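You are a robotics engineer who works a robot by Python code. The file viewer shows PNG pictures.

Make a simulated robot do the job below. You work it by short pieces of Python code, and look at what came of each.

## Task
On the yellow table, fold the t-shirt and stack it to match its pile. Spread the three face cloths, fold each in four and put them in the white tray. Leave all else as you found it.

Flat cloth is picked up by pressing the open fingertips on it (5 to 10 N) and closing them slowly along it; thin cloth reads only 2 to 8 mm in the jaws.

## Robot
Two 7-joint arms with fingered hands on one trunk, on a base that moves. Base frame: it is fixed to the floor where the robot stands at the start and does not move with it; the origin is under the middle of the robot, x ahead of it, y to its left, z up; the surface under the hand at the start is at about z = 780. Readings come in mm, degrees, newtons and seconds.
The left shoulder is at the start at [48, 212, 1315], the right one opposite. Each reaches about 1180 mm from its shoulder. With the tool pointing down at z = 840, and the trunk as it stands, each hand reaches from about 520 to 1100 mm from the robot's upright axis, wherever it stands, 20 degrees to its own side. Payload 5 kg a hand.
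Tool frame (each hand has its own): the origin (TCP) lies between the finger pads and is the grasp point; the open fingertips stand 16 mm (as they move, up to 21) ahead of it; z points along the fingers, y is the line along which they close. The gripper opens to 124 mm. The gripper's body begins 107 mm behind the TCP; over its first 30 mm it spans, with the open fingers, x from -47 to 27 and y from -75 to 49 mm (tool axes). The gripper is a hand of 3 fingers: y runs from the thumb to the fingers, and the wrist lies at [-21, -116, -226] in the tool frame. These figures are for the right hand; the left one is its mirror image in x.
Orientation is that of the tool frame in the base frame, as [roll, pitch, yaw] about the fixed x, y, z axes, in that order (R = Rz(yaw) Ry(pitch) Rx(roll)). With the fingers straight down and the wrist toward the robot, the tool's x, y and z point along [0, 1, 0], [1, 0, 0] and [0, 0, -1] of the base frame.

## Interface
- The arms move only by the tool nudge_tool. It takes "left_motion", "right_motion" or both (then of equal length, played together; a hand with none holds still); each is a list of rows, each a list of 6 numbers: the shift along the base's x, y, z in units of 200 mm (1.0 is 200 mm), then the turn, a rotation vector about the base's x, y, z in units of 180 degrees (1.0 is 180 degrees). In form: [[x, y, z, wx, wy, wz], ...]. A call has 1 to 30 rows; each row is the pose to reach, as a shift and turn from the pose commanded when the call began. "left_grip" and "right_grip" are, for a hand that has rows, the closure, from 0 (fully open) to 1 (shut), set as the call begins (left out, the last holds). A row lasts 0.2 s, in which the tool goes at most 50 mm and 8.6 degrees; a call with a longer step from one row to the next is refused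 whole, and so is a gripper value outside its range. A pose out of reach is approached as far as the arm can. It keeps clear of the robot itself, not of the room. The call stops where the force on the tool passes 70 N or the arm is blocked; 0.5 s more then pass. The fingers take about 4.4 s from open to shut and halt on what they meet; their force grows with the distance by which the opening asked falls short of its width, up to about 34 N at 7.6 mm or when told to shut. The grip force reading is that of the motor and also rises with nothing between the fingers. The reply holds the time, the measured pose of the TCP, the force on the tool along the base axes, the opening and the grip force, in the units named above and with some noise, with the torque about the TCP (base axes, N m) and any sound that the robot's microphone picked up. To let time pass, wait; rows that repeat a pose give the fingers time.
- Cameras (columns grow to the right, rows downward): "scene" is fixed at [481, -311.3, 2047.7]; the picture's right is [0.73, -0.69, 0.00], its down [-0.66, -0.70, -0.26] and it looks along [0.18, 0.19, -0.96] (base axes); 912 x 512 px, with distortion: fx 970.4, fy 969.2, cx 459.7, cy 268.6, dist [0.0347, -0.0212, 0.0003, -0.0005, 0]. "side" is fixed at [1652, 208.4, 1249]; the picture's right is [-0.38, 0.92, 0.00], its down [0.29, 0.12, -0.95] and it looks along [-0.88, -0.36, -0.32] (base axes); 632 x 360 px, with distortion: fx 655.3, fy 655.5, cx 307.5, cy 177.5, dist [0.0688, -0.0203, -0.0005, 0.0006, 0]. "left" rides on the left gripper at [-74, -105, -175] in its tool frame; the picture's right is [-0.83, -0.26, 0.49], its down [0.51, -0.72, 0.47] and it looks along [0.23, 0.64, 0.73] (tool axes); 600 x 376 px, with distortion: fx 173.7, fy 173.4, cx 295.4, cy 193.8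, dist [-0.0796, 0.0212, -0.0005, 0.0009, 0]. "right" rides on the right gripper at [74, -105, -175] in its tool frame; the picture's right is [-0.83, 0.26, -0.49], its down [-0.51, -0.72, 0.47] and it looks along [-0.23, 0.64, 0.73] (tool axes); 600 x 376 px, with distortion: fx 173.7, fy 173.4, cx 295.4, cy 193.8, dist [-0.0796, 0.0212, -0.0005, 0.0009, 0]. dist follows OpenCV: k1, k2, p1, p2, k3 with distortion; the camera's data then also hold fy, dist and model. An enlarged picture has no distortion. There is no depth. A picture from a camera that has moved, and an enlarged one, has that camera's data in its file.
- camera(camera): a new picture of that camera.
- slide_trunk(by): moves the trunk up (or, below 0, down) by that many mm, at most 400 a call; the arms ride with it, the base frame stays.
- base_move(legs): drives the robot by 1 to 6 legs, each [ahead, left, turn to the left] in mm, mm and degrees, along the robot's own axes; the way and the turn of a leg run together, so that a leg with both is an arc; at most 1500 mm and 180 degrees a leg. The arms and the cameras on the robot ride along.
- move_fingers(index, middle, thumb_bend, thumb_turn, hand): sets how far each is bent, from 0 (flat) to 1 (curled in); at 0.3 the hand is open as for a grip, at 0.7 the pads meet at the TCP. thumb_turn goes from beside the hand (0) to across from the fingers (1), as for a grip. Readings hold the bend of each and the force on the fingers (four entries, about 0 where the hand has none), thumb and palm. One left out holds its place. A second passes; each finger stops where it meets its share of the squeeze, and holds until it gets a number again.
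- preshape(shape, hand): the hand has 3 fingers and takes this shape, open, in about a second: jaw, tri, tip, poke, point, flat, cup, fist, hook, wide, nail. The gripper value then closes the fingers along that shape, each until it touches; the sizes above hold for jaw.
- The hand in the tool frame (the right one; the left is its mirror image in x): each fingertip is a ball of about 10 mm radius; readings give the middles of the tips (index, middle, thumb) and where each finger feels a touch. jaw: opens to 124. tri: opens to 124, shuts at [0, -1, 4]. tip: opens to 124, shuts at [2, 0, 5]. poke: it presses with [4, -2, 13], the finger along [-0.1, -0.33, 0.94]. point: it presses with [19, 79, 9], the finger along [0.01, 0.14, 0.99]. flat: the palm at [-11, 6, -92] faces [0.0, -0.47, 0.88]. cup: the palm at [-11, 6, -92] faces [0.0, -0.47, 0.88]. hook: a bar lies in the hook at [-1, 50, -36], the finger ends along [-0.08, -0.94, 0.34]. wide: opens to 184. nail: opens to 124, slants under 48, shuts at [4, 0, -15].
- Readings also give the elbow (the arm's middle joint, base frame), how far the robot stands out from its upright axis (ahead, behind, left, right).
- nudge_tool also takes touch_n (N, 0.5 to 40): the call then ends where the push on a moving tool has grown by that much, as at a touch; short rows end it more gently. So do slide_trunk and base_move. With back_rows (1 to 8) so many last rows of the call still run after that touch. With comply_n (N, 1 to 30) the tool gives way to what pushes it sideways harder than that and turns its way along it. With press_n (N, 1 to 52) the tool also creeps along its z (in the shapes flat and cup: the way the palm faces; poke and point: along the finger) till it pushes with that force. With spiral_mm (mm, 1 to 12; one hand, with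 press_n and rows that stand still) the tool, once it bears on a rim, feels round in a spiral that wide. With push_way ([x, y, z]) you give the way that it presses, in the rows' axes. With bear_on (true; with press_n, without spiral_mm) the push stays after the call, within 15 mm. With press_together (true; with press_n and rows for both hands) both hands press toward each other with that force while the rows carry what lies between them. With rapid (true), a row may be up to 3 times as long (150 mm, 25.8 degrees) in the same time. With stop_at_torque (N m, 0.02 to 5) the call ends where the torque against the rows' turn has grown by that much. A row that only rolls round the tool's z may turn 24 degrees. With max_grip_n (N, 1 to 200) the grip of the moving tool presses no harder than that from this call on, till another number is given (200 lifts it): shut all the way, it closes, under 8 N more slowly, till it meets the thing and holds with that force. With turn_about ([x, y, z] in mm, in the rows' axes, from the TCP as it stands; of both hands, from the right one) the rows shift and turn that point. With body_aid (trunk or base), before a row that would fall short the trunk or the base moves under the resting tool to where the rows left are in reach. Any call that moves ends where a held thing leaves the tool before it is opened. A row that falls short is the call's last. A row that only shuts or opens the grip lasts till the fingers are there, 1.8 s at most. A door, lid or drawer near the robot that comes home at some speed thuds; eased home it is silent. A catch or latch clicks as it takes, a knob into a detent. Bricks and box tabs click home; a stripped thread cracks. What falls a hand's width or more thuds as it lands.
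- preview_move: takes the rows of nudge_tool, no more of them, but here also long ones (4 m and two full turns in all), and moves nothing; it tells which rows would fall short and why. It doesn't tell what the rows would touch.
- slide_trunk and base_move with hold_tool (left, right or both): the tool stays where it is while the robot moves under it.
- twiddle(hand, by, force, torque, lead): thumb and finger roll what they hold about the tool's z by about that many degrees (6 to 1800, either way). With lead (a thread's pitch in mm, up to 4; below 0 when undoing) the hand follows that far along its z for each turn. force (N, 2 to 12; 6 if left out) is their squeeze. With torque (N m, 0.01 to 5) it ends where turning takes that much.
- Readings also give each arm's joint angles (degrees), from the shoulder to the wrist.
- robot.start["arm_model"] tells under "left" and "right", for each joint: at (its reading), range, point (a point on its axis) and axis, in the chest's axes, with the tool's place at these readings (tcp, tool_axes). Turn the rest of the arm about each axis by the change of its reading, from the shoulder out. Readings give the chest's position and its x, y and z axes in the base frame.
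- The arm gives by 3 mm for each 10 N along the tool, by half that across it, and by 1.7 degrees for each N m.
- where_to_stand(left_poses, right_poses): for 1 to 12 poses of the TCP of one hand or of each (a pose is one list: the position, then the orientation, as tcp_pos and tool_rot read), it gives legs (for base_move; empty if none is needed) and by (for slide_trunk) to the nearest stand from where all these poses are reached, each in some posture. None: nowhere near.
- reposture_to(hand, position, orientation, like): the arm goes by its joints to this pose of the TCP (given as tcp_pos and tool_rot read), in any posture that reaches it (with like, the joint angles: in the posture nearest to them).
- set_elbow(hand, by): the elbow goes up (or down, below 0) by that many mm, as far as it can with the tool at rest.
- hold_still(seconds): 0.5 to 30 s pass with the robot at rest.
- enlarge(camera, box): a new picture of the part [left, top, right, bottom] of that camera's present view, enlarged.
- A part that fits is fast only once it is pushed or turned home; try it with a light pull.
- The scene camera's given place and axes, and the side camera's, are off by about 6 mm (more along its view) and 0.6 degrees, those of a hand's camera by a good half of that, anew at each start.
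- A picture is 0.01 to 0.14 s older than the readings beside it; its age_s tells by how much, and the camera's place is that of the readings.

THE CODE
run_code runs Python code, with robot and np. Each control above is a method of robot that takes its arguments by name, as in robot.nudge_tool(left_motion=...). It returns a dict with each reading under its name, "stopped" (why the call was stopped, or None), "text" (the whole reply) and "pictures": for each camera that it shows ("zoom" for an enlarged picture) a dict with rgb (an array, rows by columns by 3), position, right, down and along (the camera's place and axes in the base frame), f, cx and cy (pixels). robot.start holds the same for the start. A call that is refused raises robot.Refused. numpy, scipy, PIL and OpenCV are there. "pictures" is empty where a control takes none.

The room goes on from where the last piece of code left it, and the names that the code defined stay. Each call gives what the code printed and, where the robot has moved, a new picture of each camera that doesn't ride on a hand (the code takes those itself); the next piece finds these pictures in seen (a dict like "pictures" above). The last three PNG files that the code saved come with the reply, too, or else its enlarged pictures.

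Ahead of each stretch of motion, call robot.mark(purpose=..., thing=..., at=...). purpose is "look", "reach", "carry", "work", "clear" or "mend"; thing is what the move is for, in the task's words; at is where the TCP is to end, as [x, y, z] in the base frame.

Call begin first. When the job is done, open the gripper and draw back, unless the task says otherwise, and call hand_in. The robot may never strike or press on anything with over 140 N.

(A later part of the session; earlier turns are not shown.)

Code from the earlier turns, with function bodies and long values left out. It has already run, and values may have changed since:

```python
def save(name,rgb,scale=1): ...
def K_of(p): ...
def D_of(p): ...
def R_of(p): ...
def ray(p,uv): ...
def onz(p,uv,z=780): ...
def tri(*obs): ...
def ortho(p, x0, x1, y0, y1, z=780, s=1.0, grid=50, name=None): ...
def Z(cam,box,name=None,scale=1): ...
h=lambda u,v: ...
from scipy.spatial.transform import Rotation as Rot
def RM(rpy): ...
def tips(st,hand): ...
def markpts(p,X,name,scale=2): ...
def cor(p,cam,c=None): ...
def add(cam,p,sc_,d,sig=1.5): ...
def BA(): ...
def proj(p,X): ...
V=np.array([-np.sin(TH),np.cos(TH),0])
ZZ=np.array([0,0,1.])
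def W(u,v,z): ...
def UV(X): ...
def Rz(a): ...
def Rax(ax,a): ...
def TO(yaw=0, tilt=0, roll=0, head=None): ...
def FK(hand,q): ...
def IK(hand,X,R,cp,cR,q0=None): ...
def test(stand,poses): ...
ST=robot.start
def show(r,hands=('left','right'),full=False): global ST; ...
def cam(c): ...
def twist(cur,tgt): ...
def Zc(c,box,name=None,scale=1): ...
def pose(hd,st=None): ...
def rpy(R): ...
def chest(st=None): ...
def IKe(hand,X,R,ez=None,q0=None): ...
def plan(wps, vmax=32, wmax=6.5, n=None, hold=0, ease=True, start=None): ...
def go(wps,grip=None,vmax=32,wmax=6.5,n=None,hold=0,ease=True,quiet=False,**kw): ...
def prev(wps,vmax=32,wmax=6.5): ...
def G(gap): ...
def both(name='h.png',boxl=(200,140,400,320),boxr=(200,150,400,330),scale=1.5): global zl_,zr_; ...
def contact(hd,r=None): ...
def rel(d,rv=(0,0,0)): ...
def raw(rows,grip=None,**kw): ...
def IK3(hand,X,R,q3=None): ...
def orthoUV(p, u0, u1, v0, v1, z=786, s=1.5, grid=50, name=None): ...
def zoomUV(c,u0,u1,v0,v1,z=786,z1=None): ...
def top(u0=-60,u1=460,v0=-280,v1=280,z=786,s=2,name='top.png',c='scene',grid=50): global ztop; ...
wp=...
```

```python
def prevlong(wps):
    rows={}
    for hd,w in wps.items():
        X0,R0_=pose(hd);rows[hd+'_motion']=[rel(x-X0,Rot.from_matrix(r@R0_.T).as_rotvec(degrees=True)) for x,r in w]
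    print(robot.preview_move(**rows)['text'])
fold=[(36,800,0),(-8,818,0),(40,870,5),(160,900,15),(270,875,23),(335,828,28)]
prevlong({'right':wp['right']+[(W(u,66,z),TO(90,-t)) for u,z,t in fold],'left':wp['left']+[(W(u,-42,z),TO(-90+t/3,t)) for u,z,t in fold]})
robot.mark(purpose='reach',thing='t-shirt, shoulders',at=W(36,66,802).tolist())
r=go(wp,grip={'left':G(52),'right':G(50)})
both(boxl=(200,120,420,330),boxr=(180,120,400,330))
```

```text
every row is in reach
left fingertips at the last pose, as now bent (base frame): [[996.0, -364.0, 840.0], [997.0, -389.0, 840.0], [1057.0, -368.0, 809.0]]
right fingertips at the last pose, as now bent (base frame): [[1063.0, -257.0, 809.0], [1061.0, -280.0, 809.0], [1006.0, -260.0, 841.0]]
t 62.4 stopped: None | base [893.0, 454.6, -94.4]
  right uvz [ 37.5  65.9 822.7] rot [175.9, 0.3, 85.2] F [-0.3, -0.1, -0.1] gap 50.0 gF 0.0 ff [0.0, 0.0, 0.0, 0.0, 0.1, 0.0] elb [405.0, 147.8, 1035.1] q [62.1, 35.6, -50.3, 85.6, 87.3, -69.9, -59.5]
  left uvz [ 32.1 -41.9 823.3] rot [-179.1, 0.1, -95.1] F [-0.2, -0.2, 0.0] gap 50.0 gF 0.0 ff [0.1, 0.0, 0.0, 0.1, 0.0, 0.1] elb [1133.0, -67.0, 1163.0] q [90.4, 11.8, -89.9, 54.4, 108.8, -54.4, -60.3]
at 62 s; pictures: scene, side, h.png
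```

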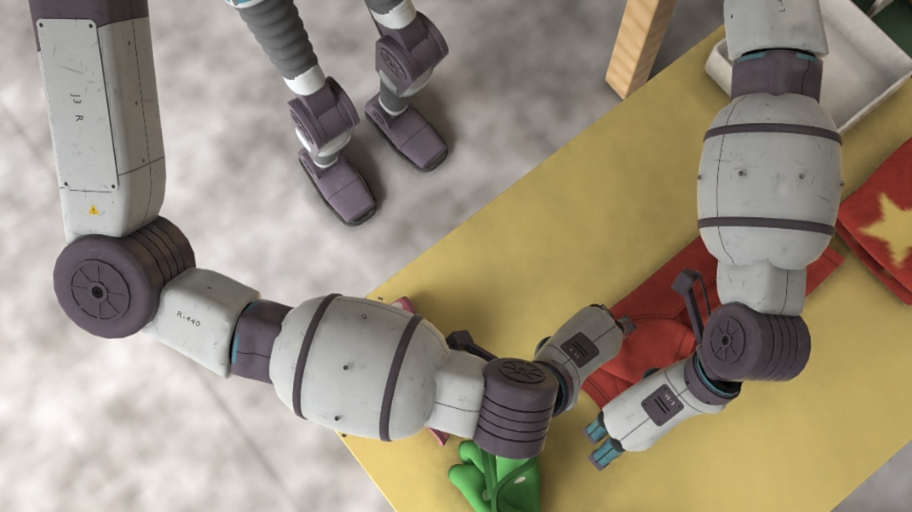

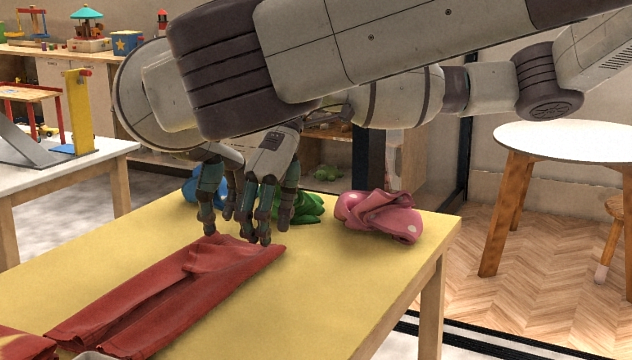

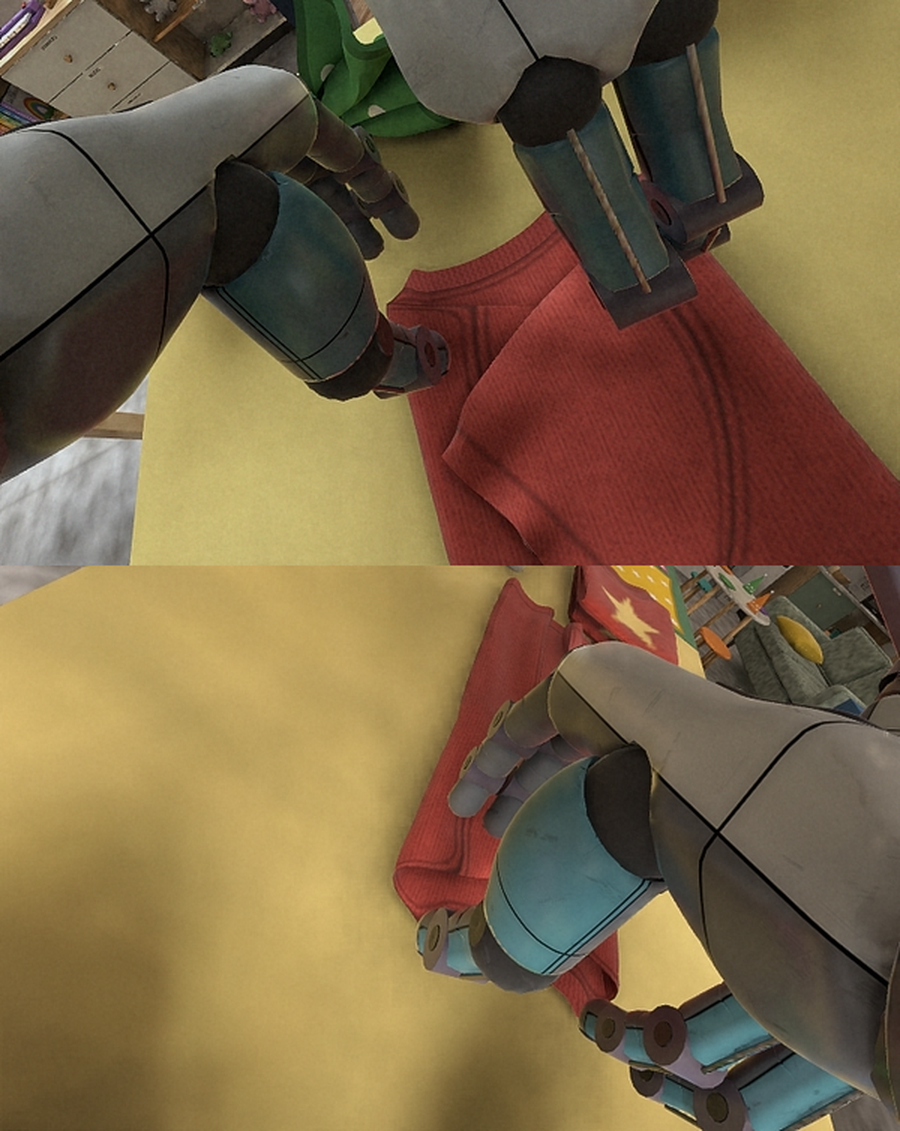

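```python
r=go({'right':[(W(37.5,66,807),TO(90,4))],'left':[(W(32,-42,808),TO(-90,-1))]},n=3,hold=5,press_n=7.5)
print(contact('left'),contact('right'),UV(tips(ST,'left')),UV(tips(ST,'right')))
both(boxl=(240,180,360,290),boxr=(230,190,350,300))
```

```text
t 64.5 stopped: None | base [893.0, 454.6, -94.4]
  right uvz [ 38.   66.2 799.9] rot [176.6, -0.1, 85.1] F [-0.7, -0.6, 7.6] gap 49.2 gF 0.2 ff [0.0, 0.1, 0.0, 0.0, 6.9, 0.0] elb [411.9, 148.0, 1027.0] q [61.4, 34.6, -50.8, 83.4, 86.5, -69.4, -60.7]
  left uvz [ 32.3 -41.4 799.3] rot [-178.6, -0.1, -95.1] F [0.7, -1.2, 5.9] gap 53.2 gF 0.1 ff [0.0, 0.0, 0.0, 0.0, 0.0, 0.1] elb [1123.0, -62.0, 1148.1] q [88.7, 10.6, -89.3, 51.8, 107.9, -54.1, -62.1]
[47.  4.] [-31.   3.] [[ -3.1 -32.5 794.4]
 [ -3.4 -57.1 793.8]
 [ 69.1 -42.  796.3]] [[ 74.   75.6 797.6]
 [ 73.3  49.8 797.3]
 [  1.7  66.9 794.1]]
at 64 s; pictures: scene, side, h.png
```

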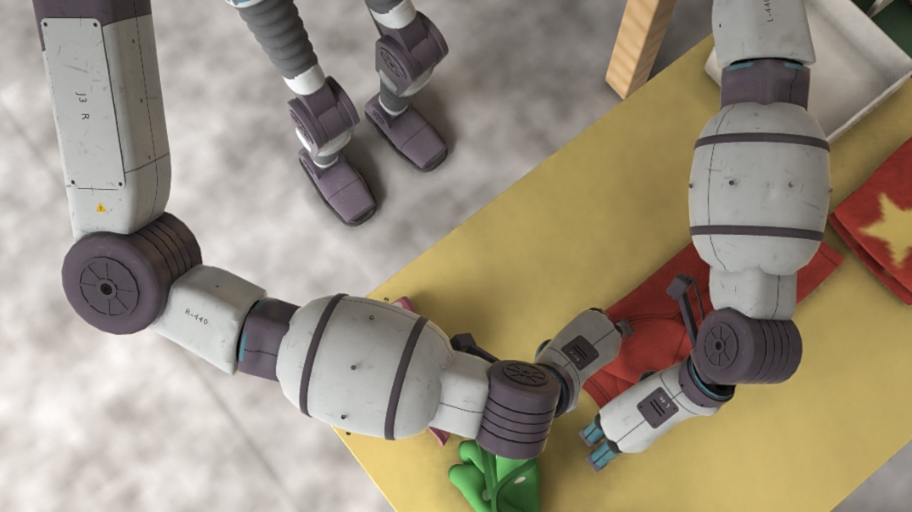

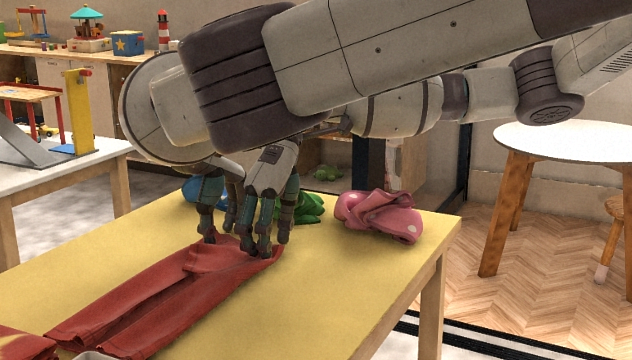

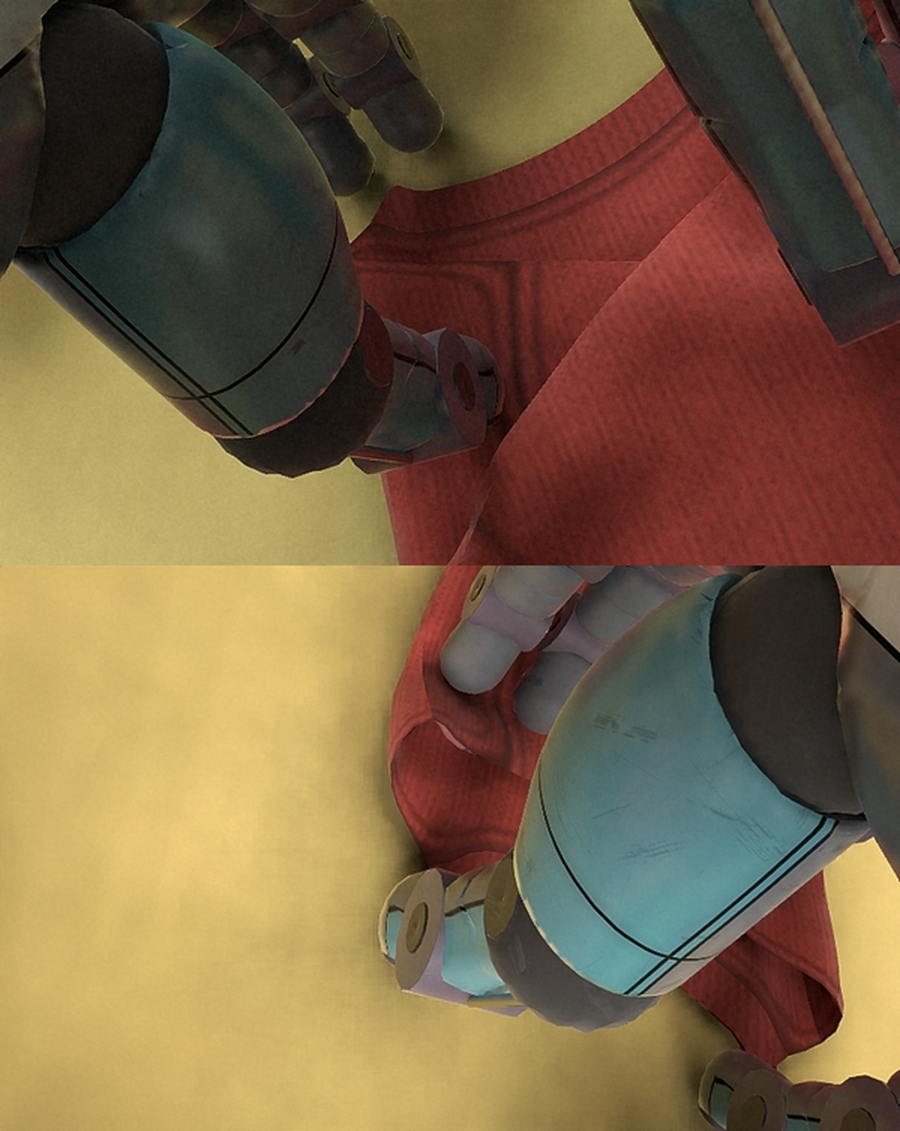

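```python
robot.mark(purpose='work',thing='t-shirt: pinch the shoulders and fold it in half',at=W(335,66,828).tolist())
r=raw({'left':[rel(-ZZ*0.5,-0.6*V)]*12,'right':[rel(-ZZ*0.5,1.2*V)]*12},grip={'left':1,'right':1},press_n=7.5)
print(contact('left'),contact('right'),UV(tips(ST,'left')),UV(tips(ST,'right')))
both(boxl=(240,160,400,300),boxr=(230,170,400,320));Z('side',[130,190,330,300],'z1.png',1.5);top(v0=-150,v1=200,s=1.5);
```

```text
t 67.4 stopped: None | base [893.0, 454.6, -94.4]
  left uvz [ 31.6 -41.6 798.6] rot [-178.6, -0.2, -95.2] F [-0.2, 1.3, 6.8] gap 0.0 gF 33.0 ff [0.0, 0.1, 0.1, 0.0, 0.1, 0.0] elb [1122.0, -62.1, 1148.0] q [88.6, 10.5, -89.3, 51.7, 107.8, -54.0, -62.1]
  right uvz [ 38.5  65.7 799.5] rot [177.2, -0.1, 85.1] F [-0.1, -0.5, 6.5] gap 0.0 gF 34.1 ff [0.0, 0.1, 0.1, 0.1, 0.0, 0.0] elb [413.0, 146.1, 1028.0] q [61.7, 34.5, -51.1, 83.4, 85.9, -69.6, -60.3]
[23. 11.] [6. 5.] [[ 30.7 -33.2 794.2]
 [ 32.4 -55.5 795.4]
 [ 48.4 -41.2 796.3]] [[ 48.8  75.1 795.8]
 [ 42.   51.4 796.1]
 [ 33.7  64.1 796.8]]
at 67 s; pictures: scene, side, h.png, z1.png, top.png
```

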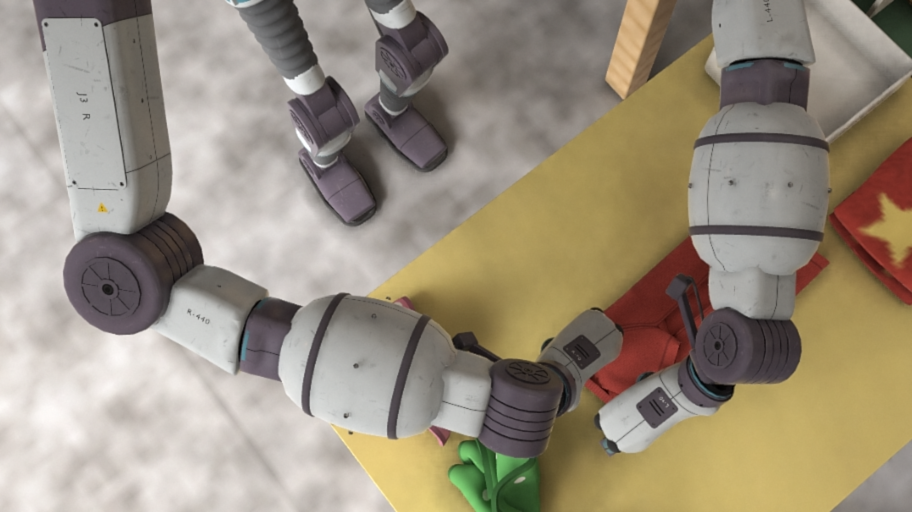

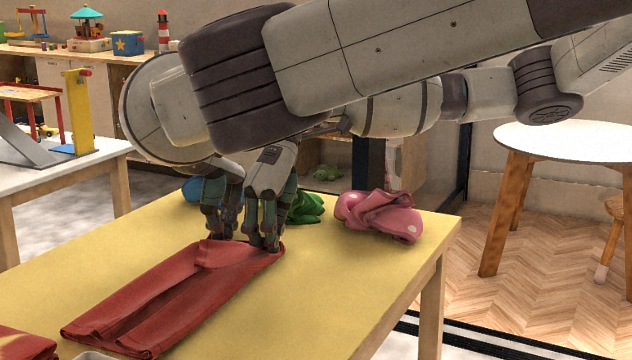

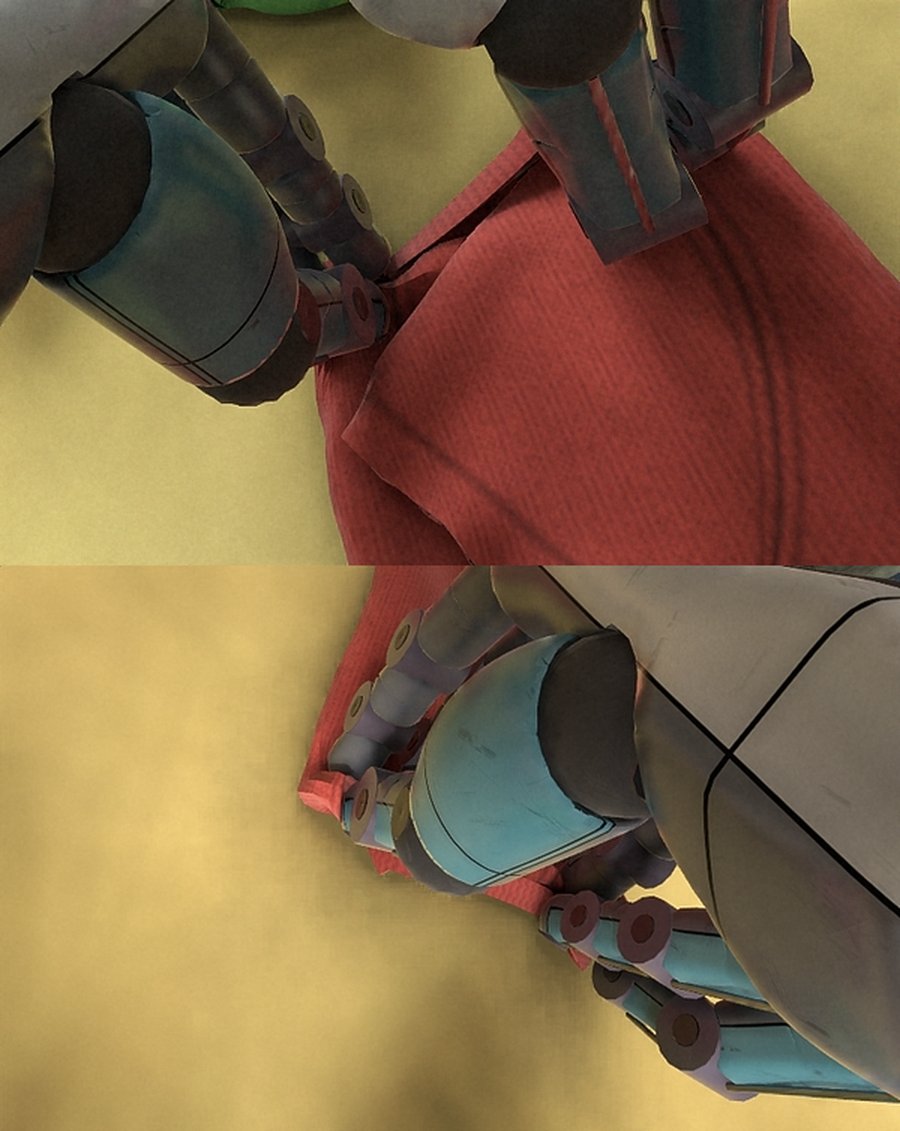

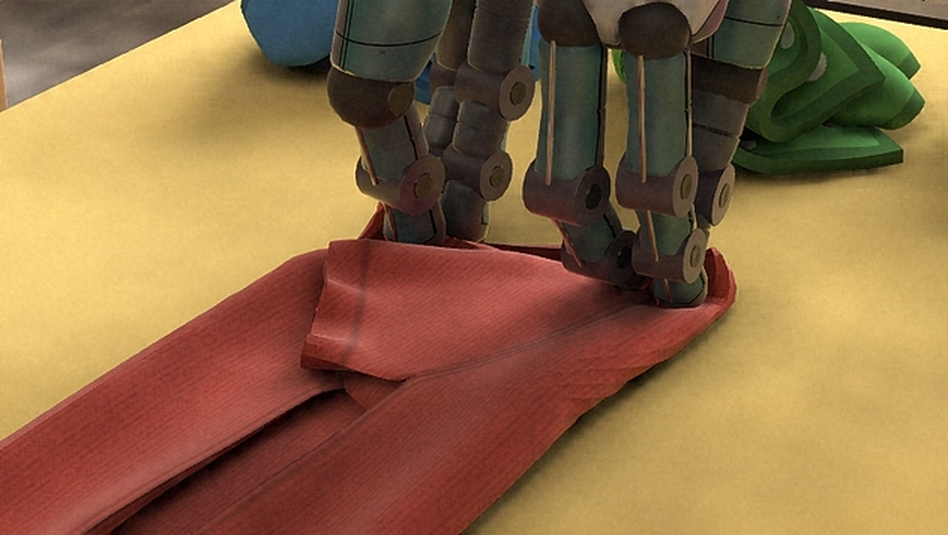

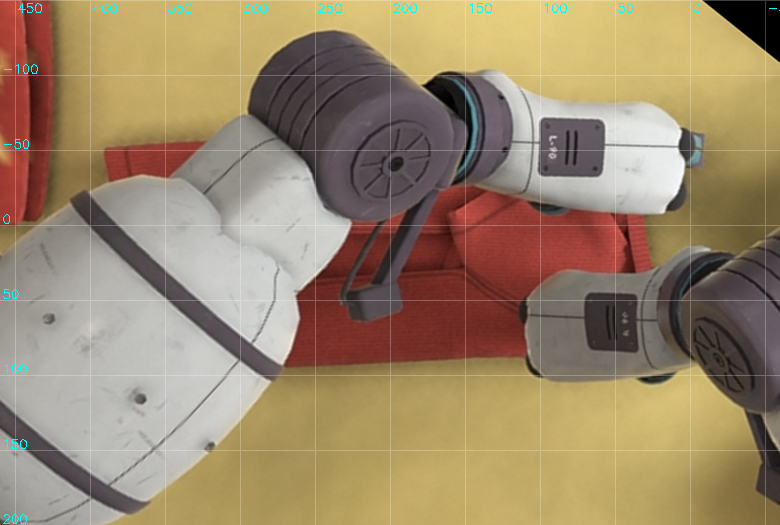

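```python
fold=[(22,3,812,0),(-8,9,822,0),(20,10,856,4),(90,10,882,10),(170,10,886,16)]
r=go({'right':[(W(u+3,66+dv,z),TO(90,-t)) for u,dv,z,t in fold],'left':[(W(u-3,-42+dv,z),TO(-90+t/3,t)) for u,dv,z,t in fold]},vmax=19)
Z('side',[20,170,330,360],'z1.png',2);top(v0=-150,v1=200,s=1.5);both(boxl=(150,60,560,376),boxr=(40,40,450,376))
```

```text
t 71.1 stopped: None | base [893.0, 454.6, -94.4]
  right uvz [172.   76.4 882.2] rot [-164.0, 0.0, 85.1] F [-0.2, -0.3, -0.2] gap 0.0 gF 34.5 ff [0.0, 0.0, 0.1, 0.0, 0.1, 0.0] elb [506.0, 46.2, 1071.0] q [74.9, 21.7, -62.2, 87.7, 69.1, -82.9, -34.2]
  left uvz [167.3 -32.  881.3] rot [164.0, 0.1, -89.5] F [-0.8, 0.7, -0.1] gap 0.0 gF 34.6 ff [0.1, 0.0, 0.0, 0.0, 0.1, 0.1] elb [1296.9, -15.8, 1140.1] q [83.9, 31.8, -76.9, 69.6, 119.1, -52.5, -69.0]
at 71 s; pictures: scene, side, z1.png, top.png, h.png
```

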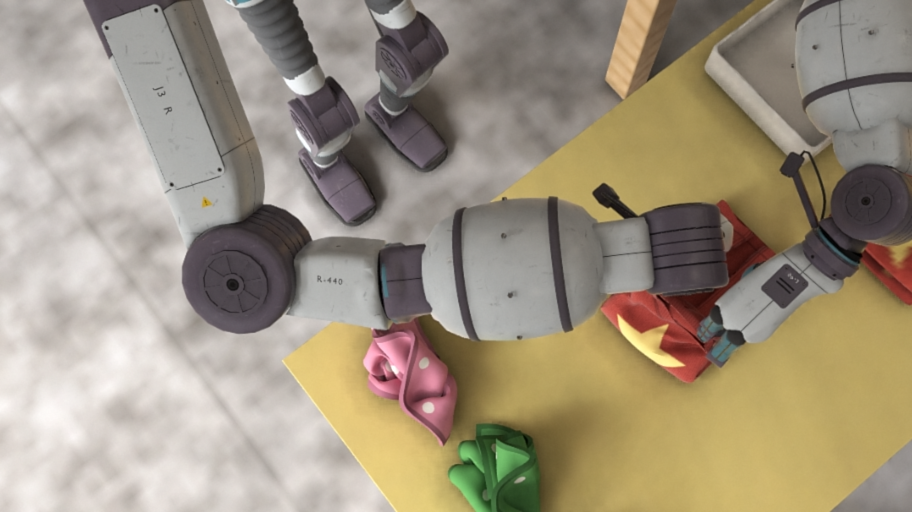

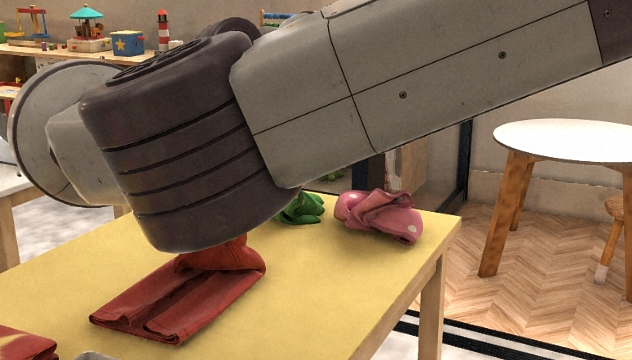

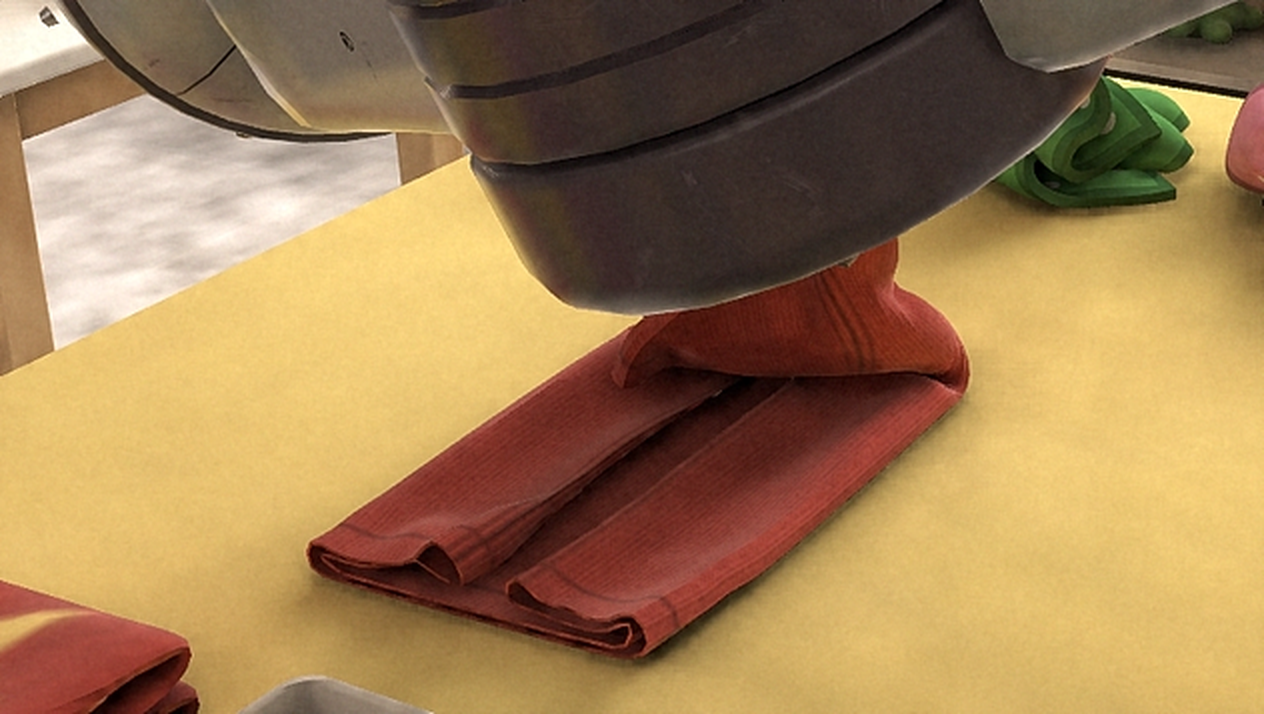

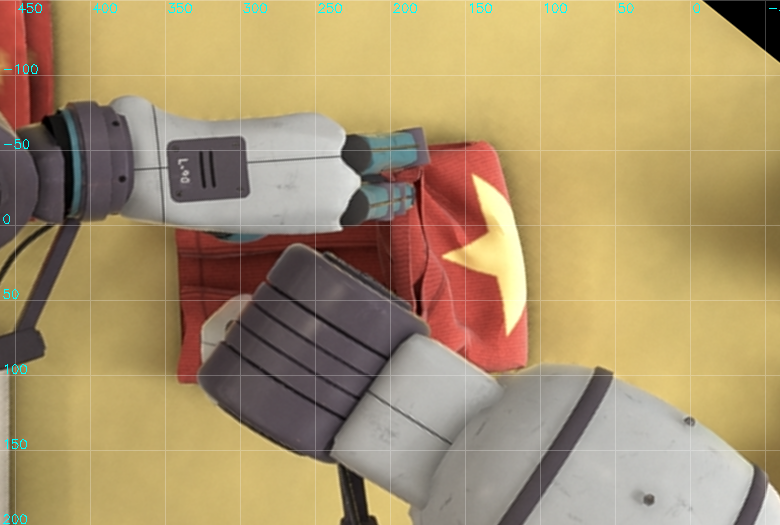

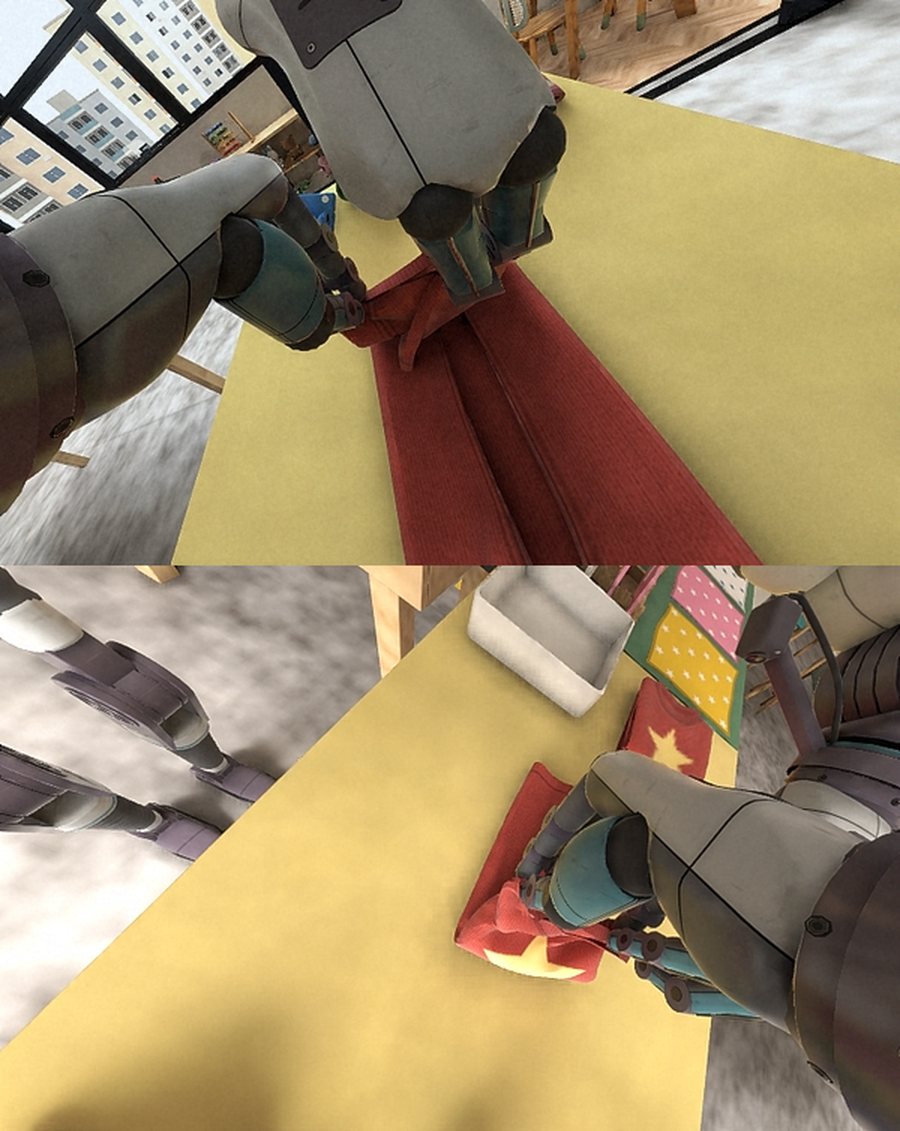

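```python
fold=[(240,14,873,23),(280,17,850,29),(293,17,832,32)]
r=go({'right':[(W(u+2,66+dv,z),TO(90,-t)) for u,dv,z,t in fold],'left':[(W(u-2,-42+dv,z),TO(-90+min(t,24)/3,t)) for u,dv,z,t in fold]},vmax=17)
Z('side',[20,200,300,360],'z1.png',2);top(u0=50,v0=-150,v1=200,s=2);both(boxl=(200,120,460,330),boxr=(180,120,440,330))
```

```text
t 73.9 stopped: None | base [893.0, 454.6, -94.4]
  right uvz [295.4  83.1 832.5] rot [-147.9, 0.1, 84.9] F [-0.3, -0.4, 0.3] gap 0.0 gF 34.2 ff [0.0, 0.0, 0.0, 0.0, 0.0, 0.0] elb [664.0, -0.9, 1084.0] q [79.3, 2.5, -72.7, 69.6, 58.7, -88.3, -27.5]
  left uvz [291.7 -25.1 833.1] rot [148.2, 0.2, -87.2] F [-1.0, 0.5, -0.3] gap 0.0 gF 34.5 ff [0.1, 0.0, 0.1, 0.0, 0.1, 0.0] elb [1343.1, 44.1, 1079.2] q [70.9, 37.3, -63.0, 60.2, 136.0, -61.3, -93.6]
at 74 s; pictures: scene, side, z1.png, top.png, h.png
```

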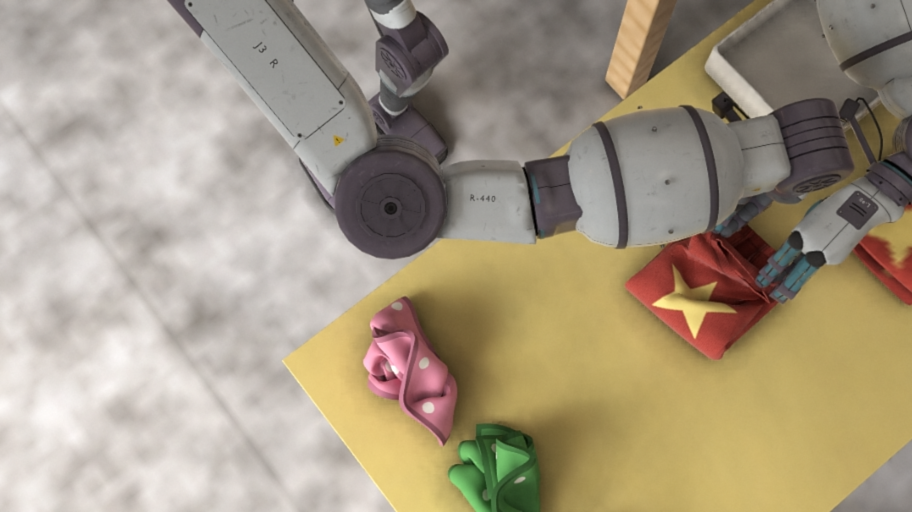

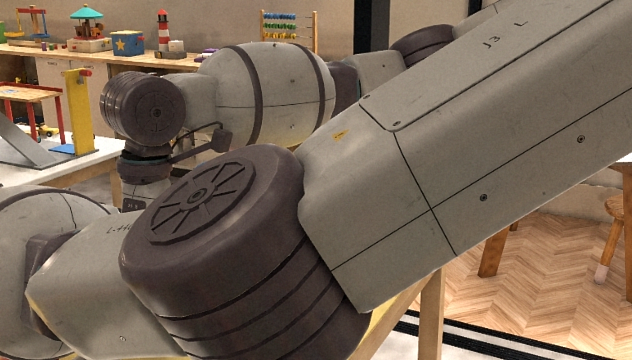

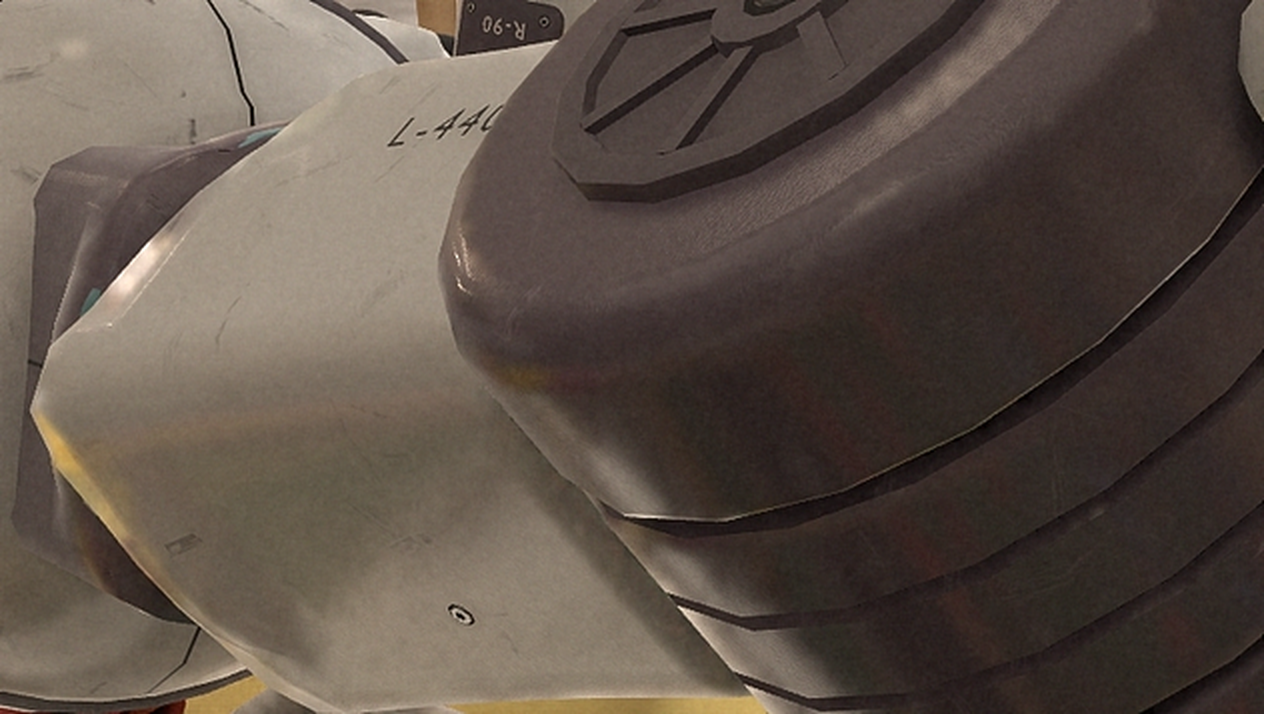

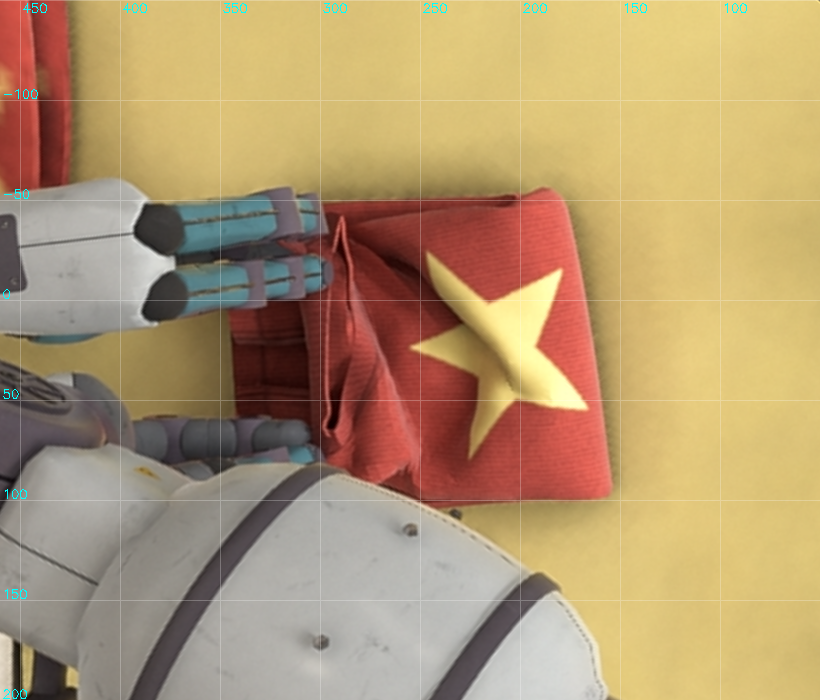

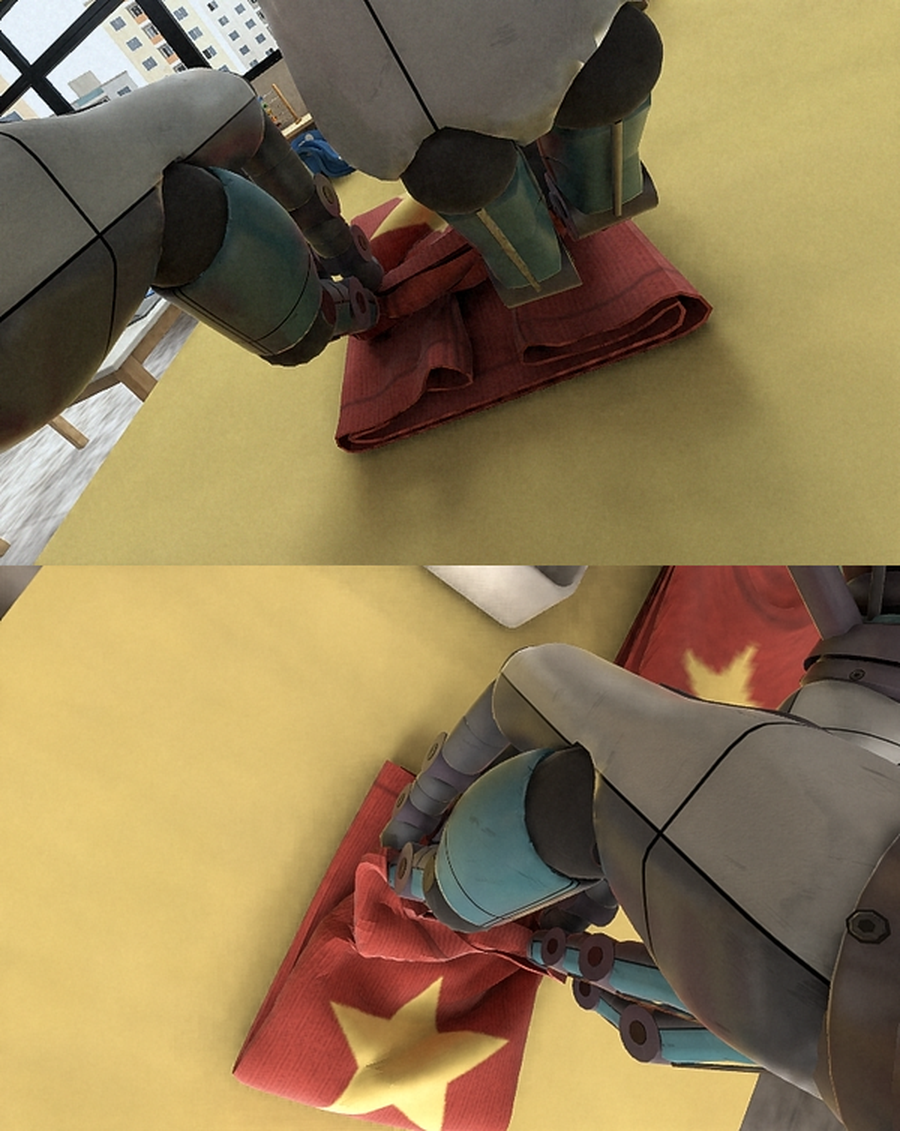

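```python
r=go({'right':[(W(299,85,829),TO(90,-32))],'left':[(W(279,-28,828),TO(-82,32))]},n=3)
top(u0=100,u1=400,v0=-100,v1=150,s=3,z=800);both(boxl=(250,150,420,300),boxr=(190,190,400,340))
```

```text
t 75.2 stopped: None | base [893.0, 454.6, -94.4]
  right uvz [298.9  84.5 829.2] rot [-148.0, 0.1, 85.3] F [-0.4, -1.3, 0.3] gap 0.0 gF 34.1 ff [0.0, 0.0, 0.0, 0.0, 0.0, 0.0] elb [666.1, 0.1, 1083.0] q [79.1, 2.2, -72.9, 69.4, 58.5, -88.1, -27.9]
  left uvz [279.2 -28.  827.7] rot [147.9, -0.1, -86.6] F [-0.5, 0.8, 0.2] gap 0.0 gF 34.2 ff [0.1, 0.0, 0.1, 0.0, 0.0, 0.1] elb [1336.0, 42.9, 1074.1] q [70.5, 36.3, -62.6, 60.1, 135.5, -60.1, -93.6]
at 75 s; pictures: scene, side, top.png, h.png
```

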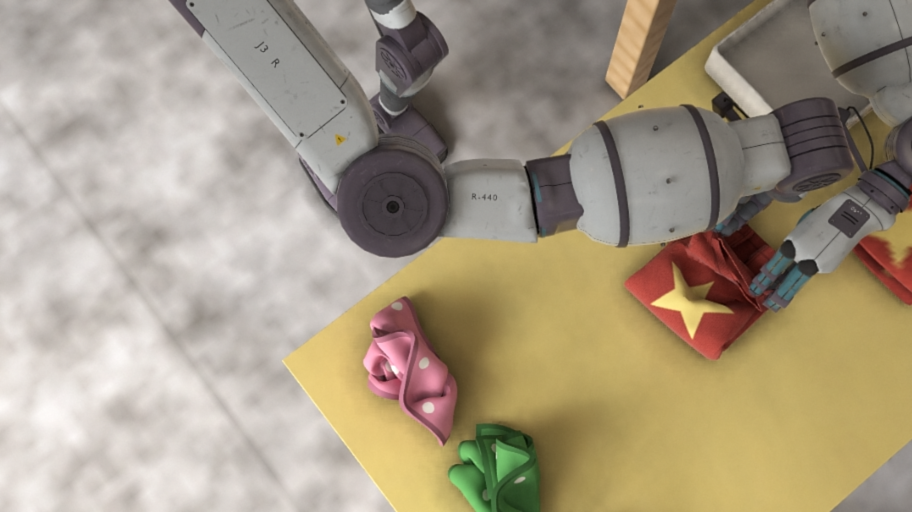

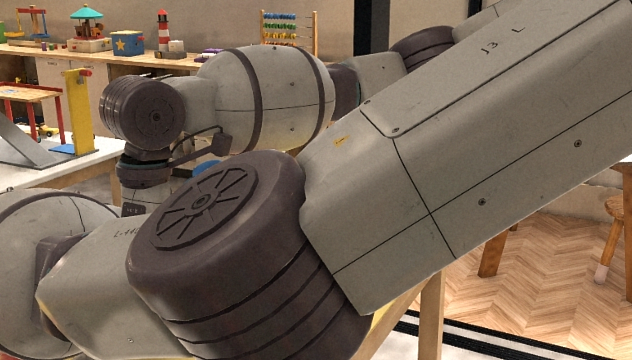

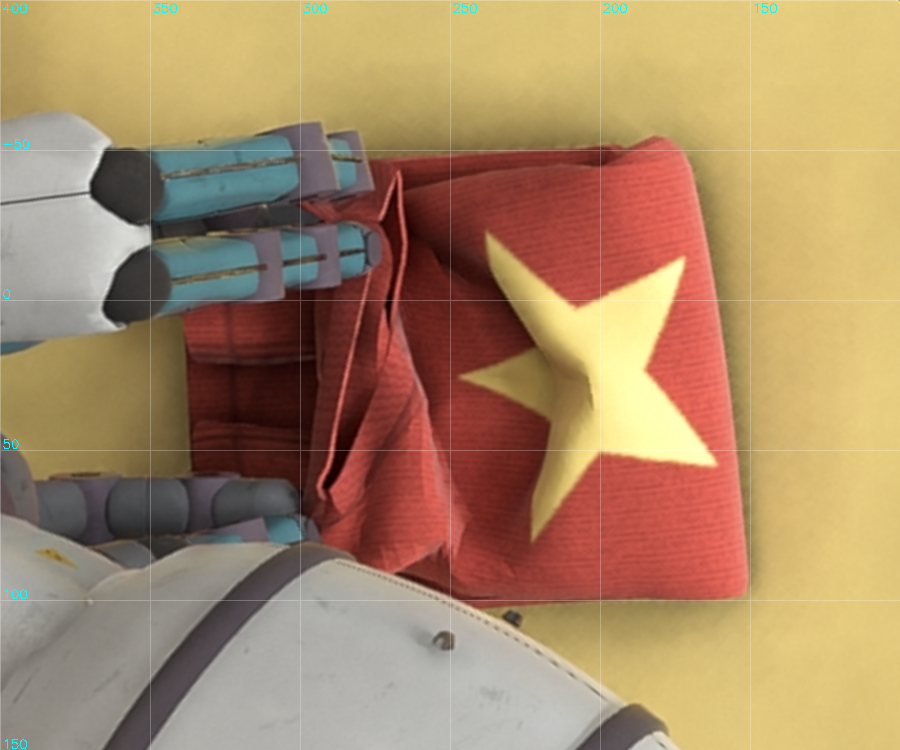

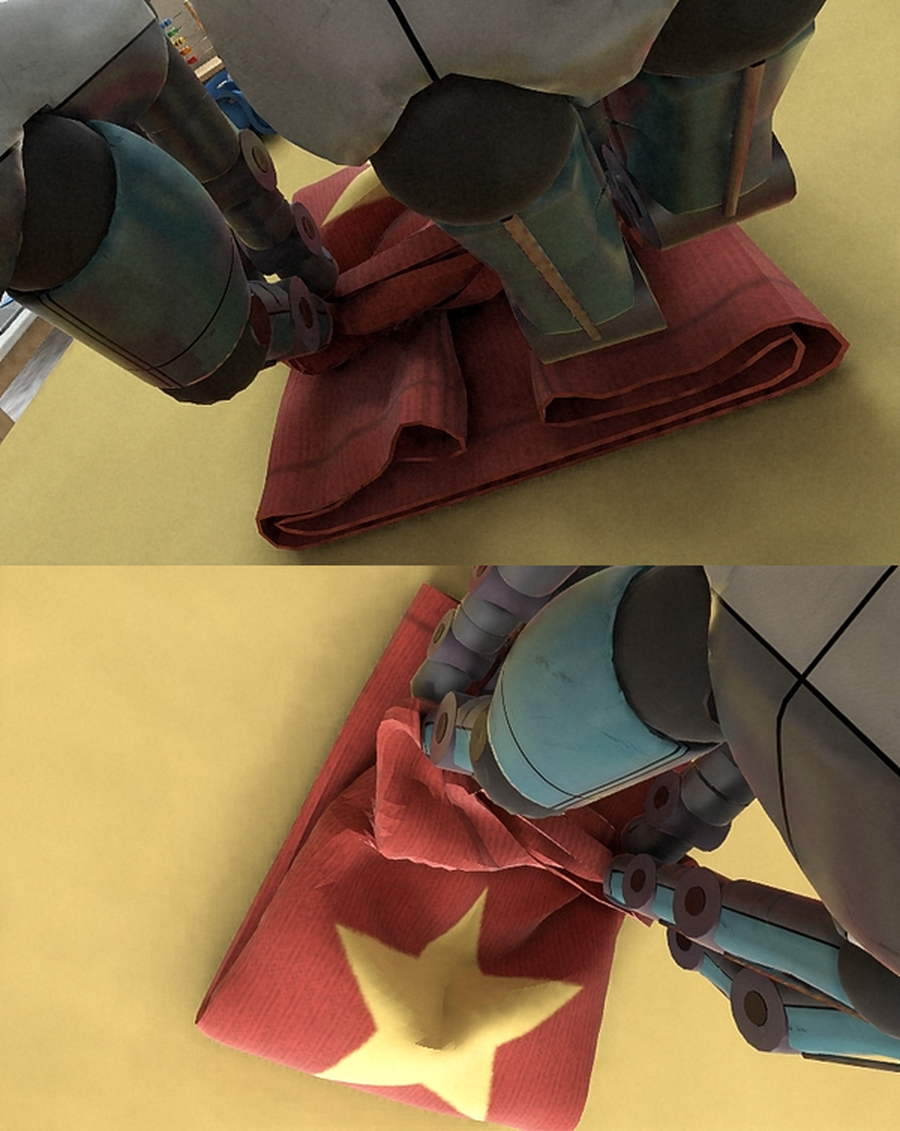

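```python
robot.mark(purpose='clear',thing='t-shirt, collar end',at=W(290,82,834).tolist())
r=go({'right':[(W(298,84,834),TO(90,-22)),(W(290,82,836),TO(90,-6))],'left':[(W(281,-27,833),TO(-84,22)),(W(284,-25,835),TO(-86,6))]},grip={'left':G(56),'right':G(62)},n=10)
top(u0=100,u1=400,v0=-100,v1=150,s=3,z=800);both(boxl=(220,130,420,320),boxr=(170,170,400,360))
```

```text
t 77.7 stopped: None | base [893.0, 454.6, -94.4]
  right uvz [289.9  82.1 835.5] rot [-173.9, -0.1, 85.2] F [0.2, 0.0, 0.2] gap 62.4 gF 0.1 ff [0.0, 0.0, 0.1, 0.0, 0.0, 0.0] elb [578.9, 45.0, 1033.0] q [70.8, 12.7, -61.8, 80.0, 67.6, -72.7, -36.3]
  left uvz [284.1 -25.5 834.5] rot [174.2, 0.2, -90.9] F [-0.6, 0.1, -0.1] gap 56.0 gF 0.1 ff [0.0, 0.0, 0.0, 0.0, 0.2, 0.0] elb [1333.0, -0.0, 1148.1] q [83.9, 36.6, -78.9, 67.1, 114.4, -58.8, -72.2]
at 78 s; pictures: scene, side, top.png, h.png
```

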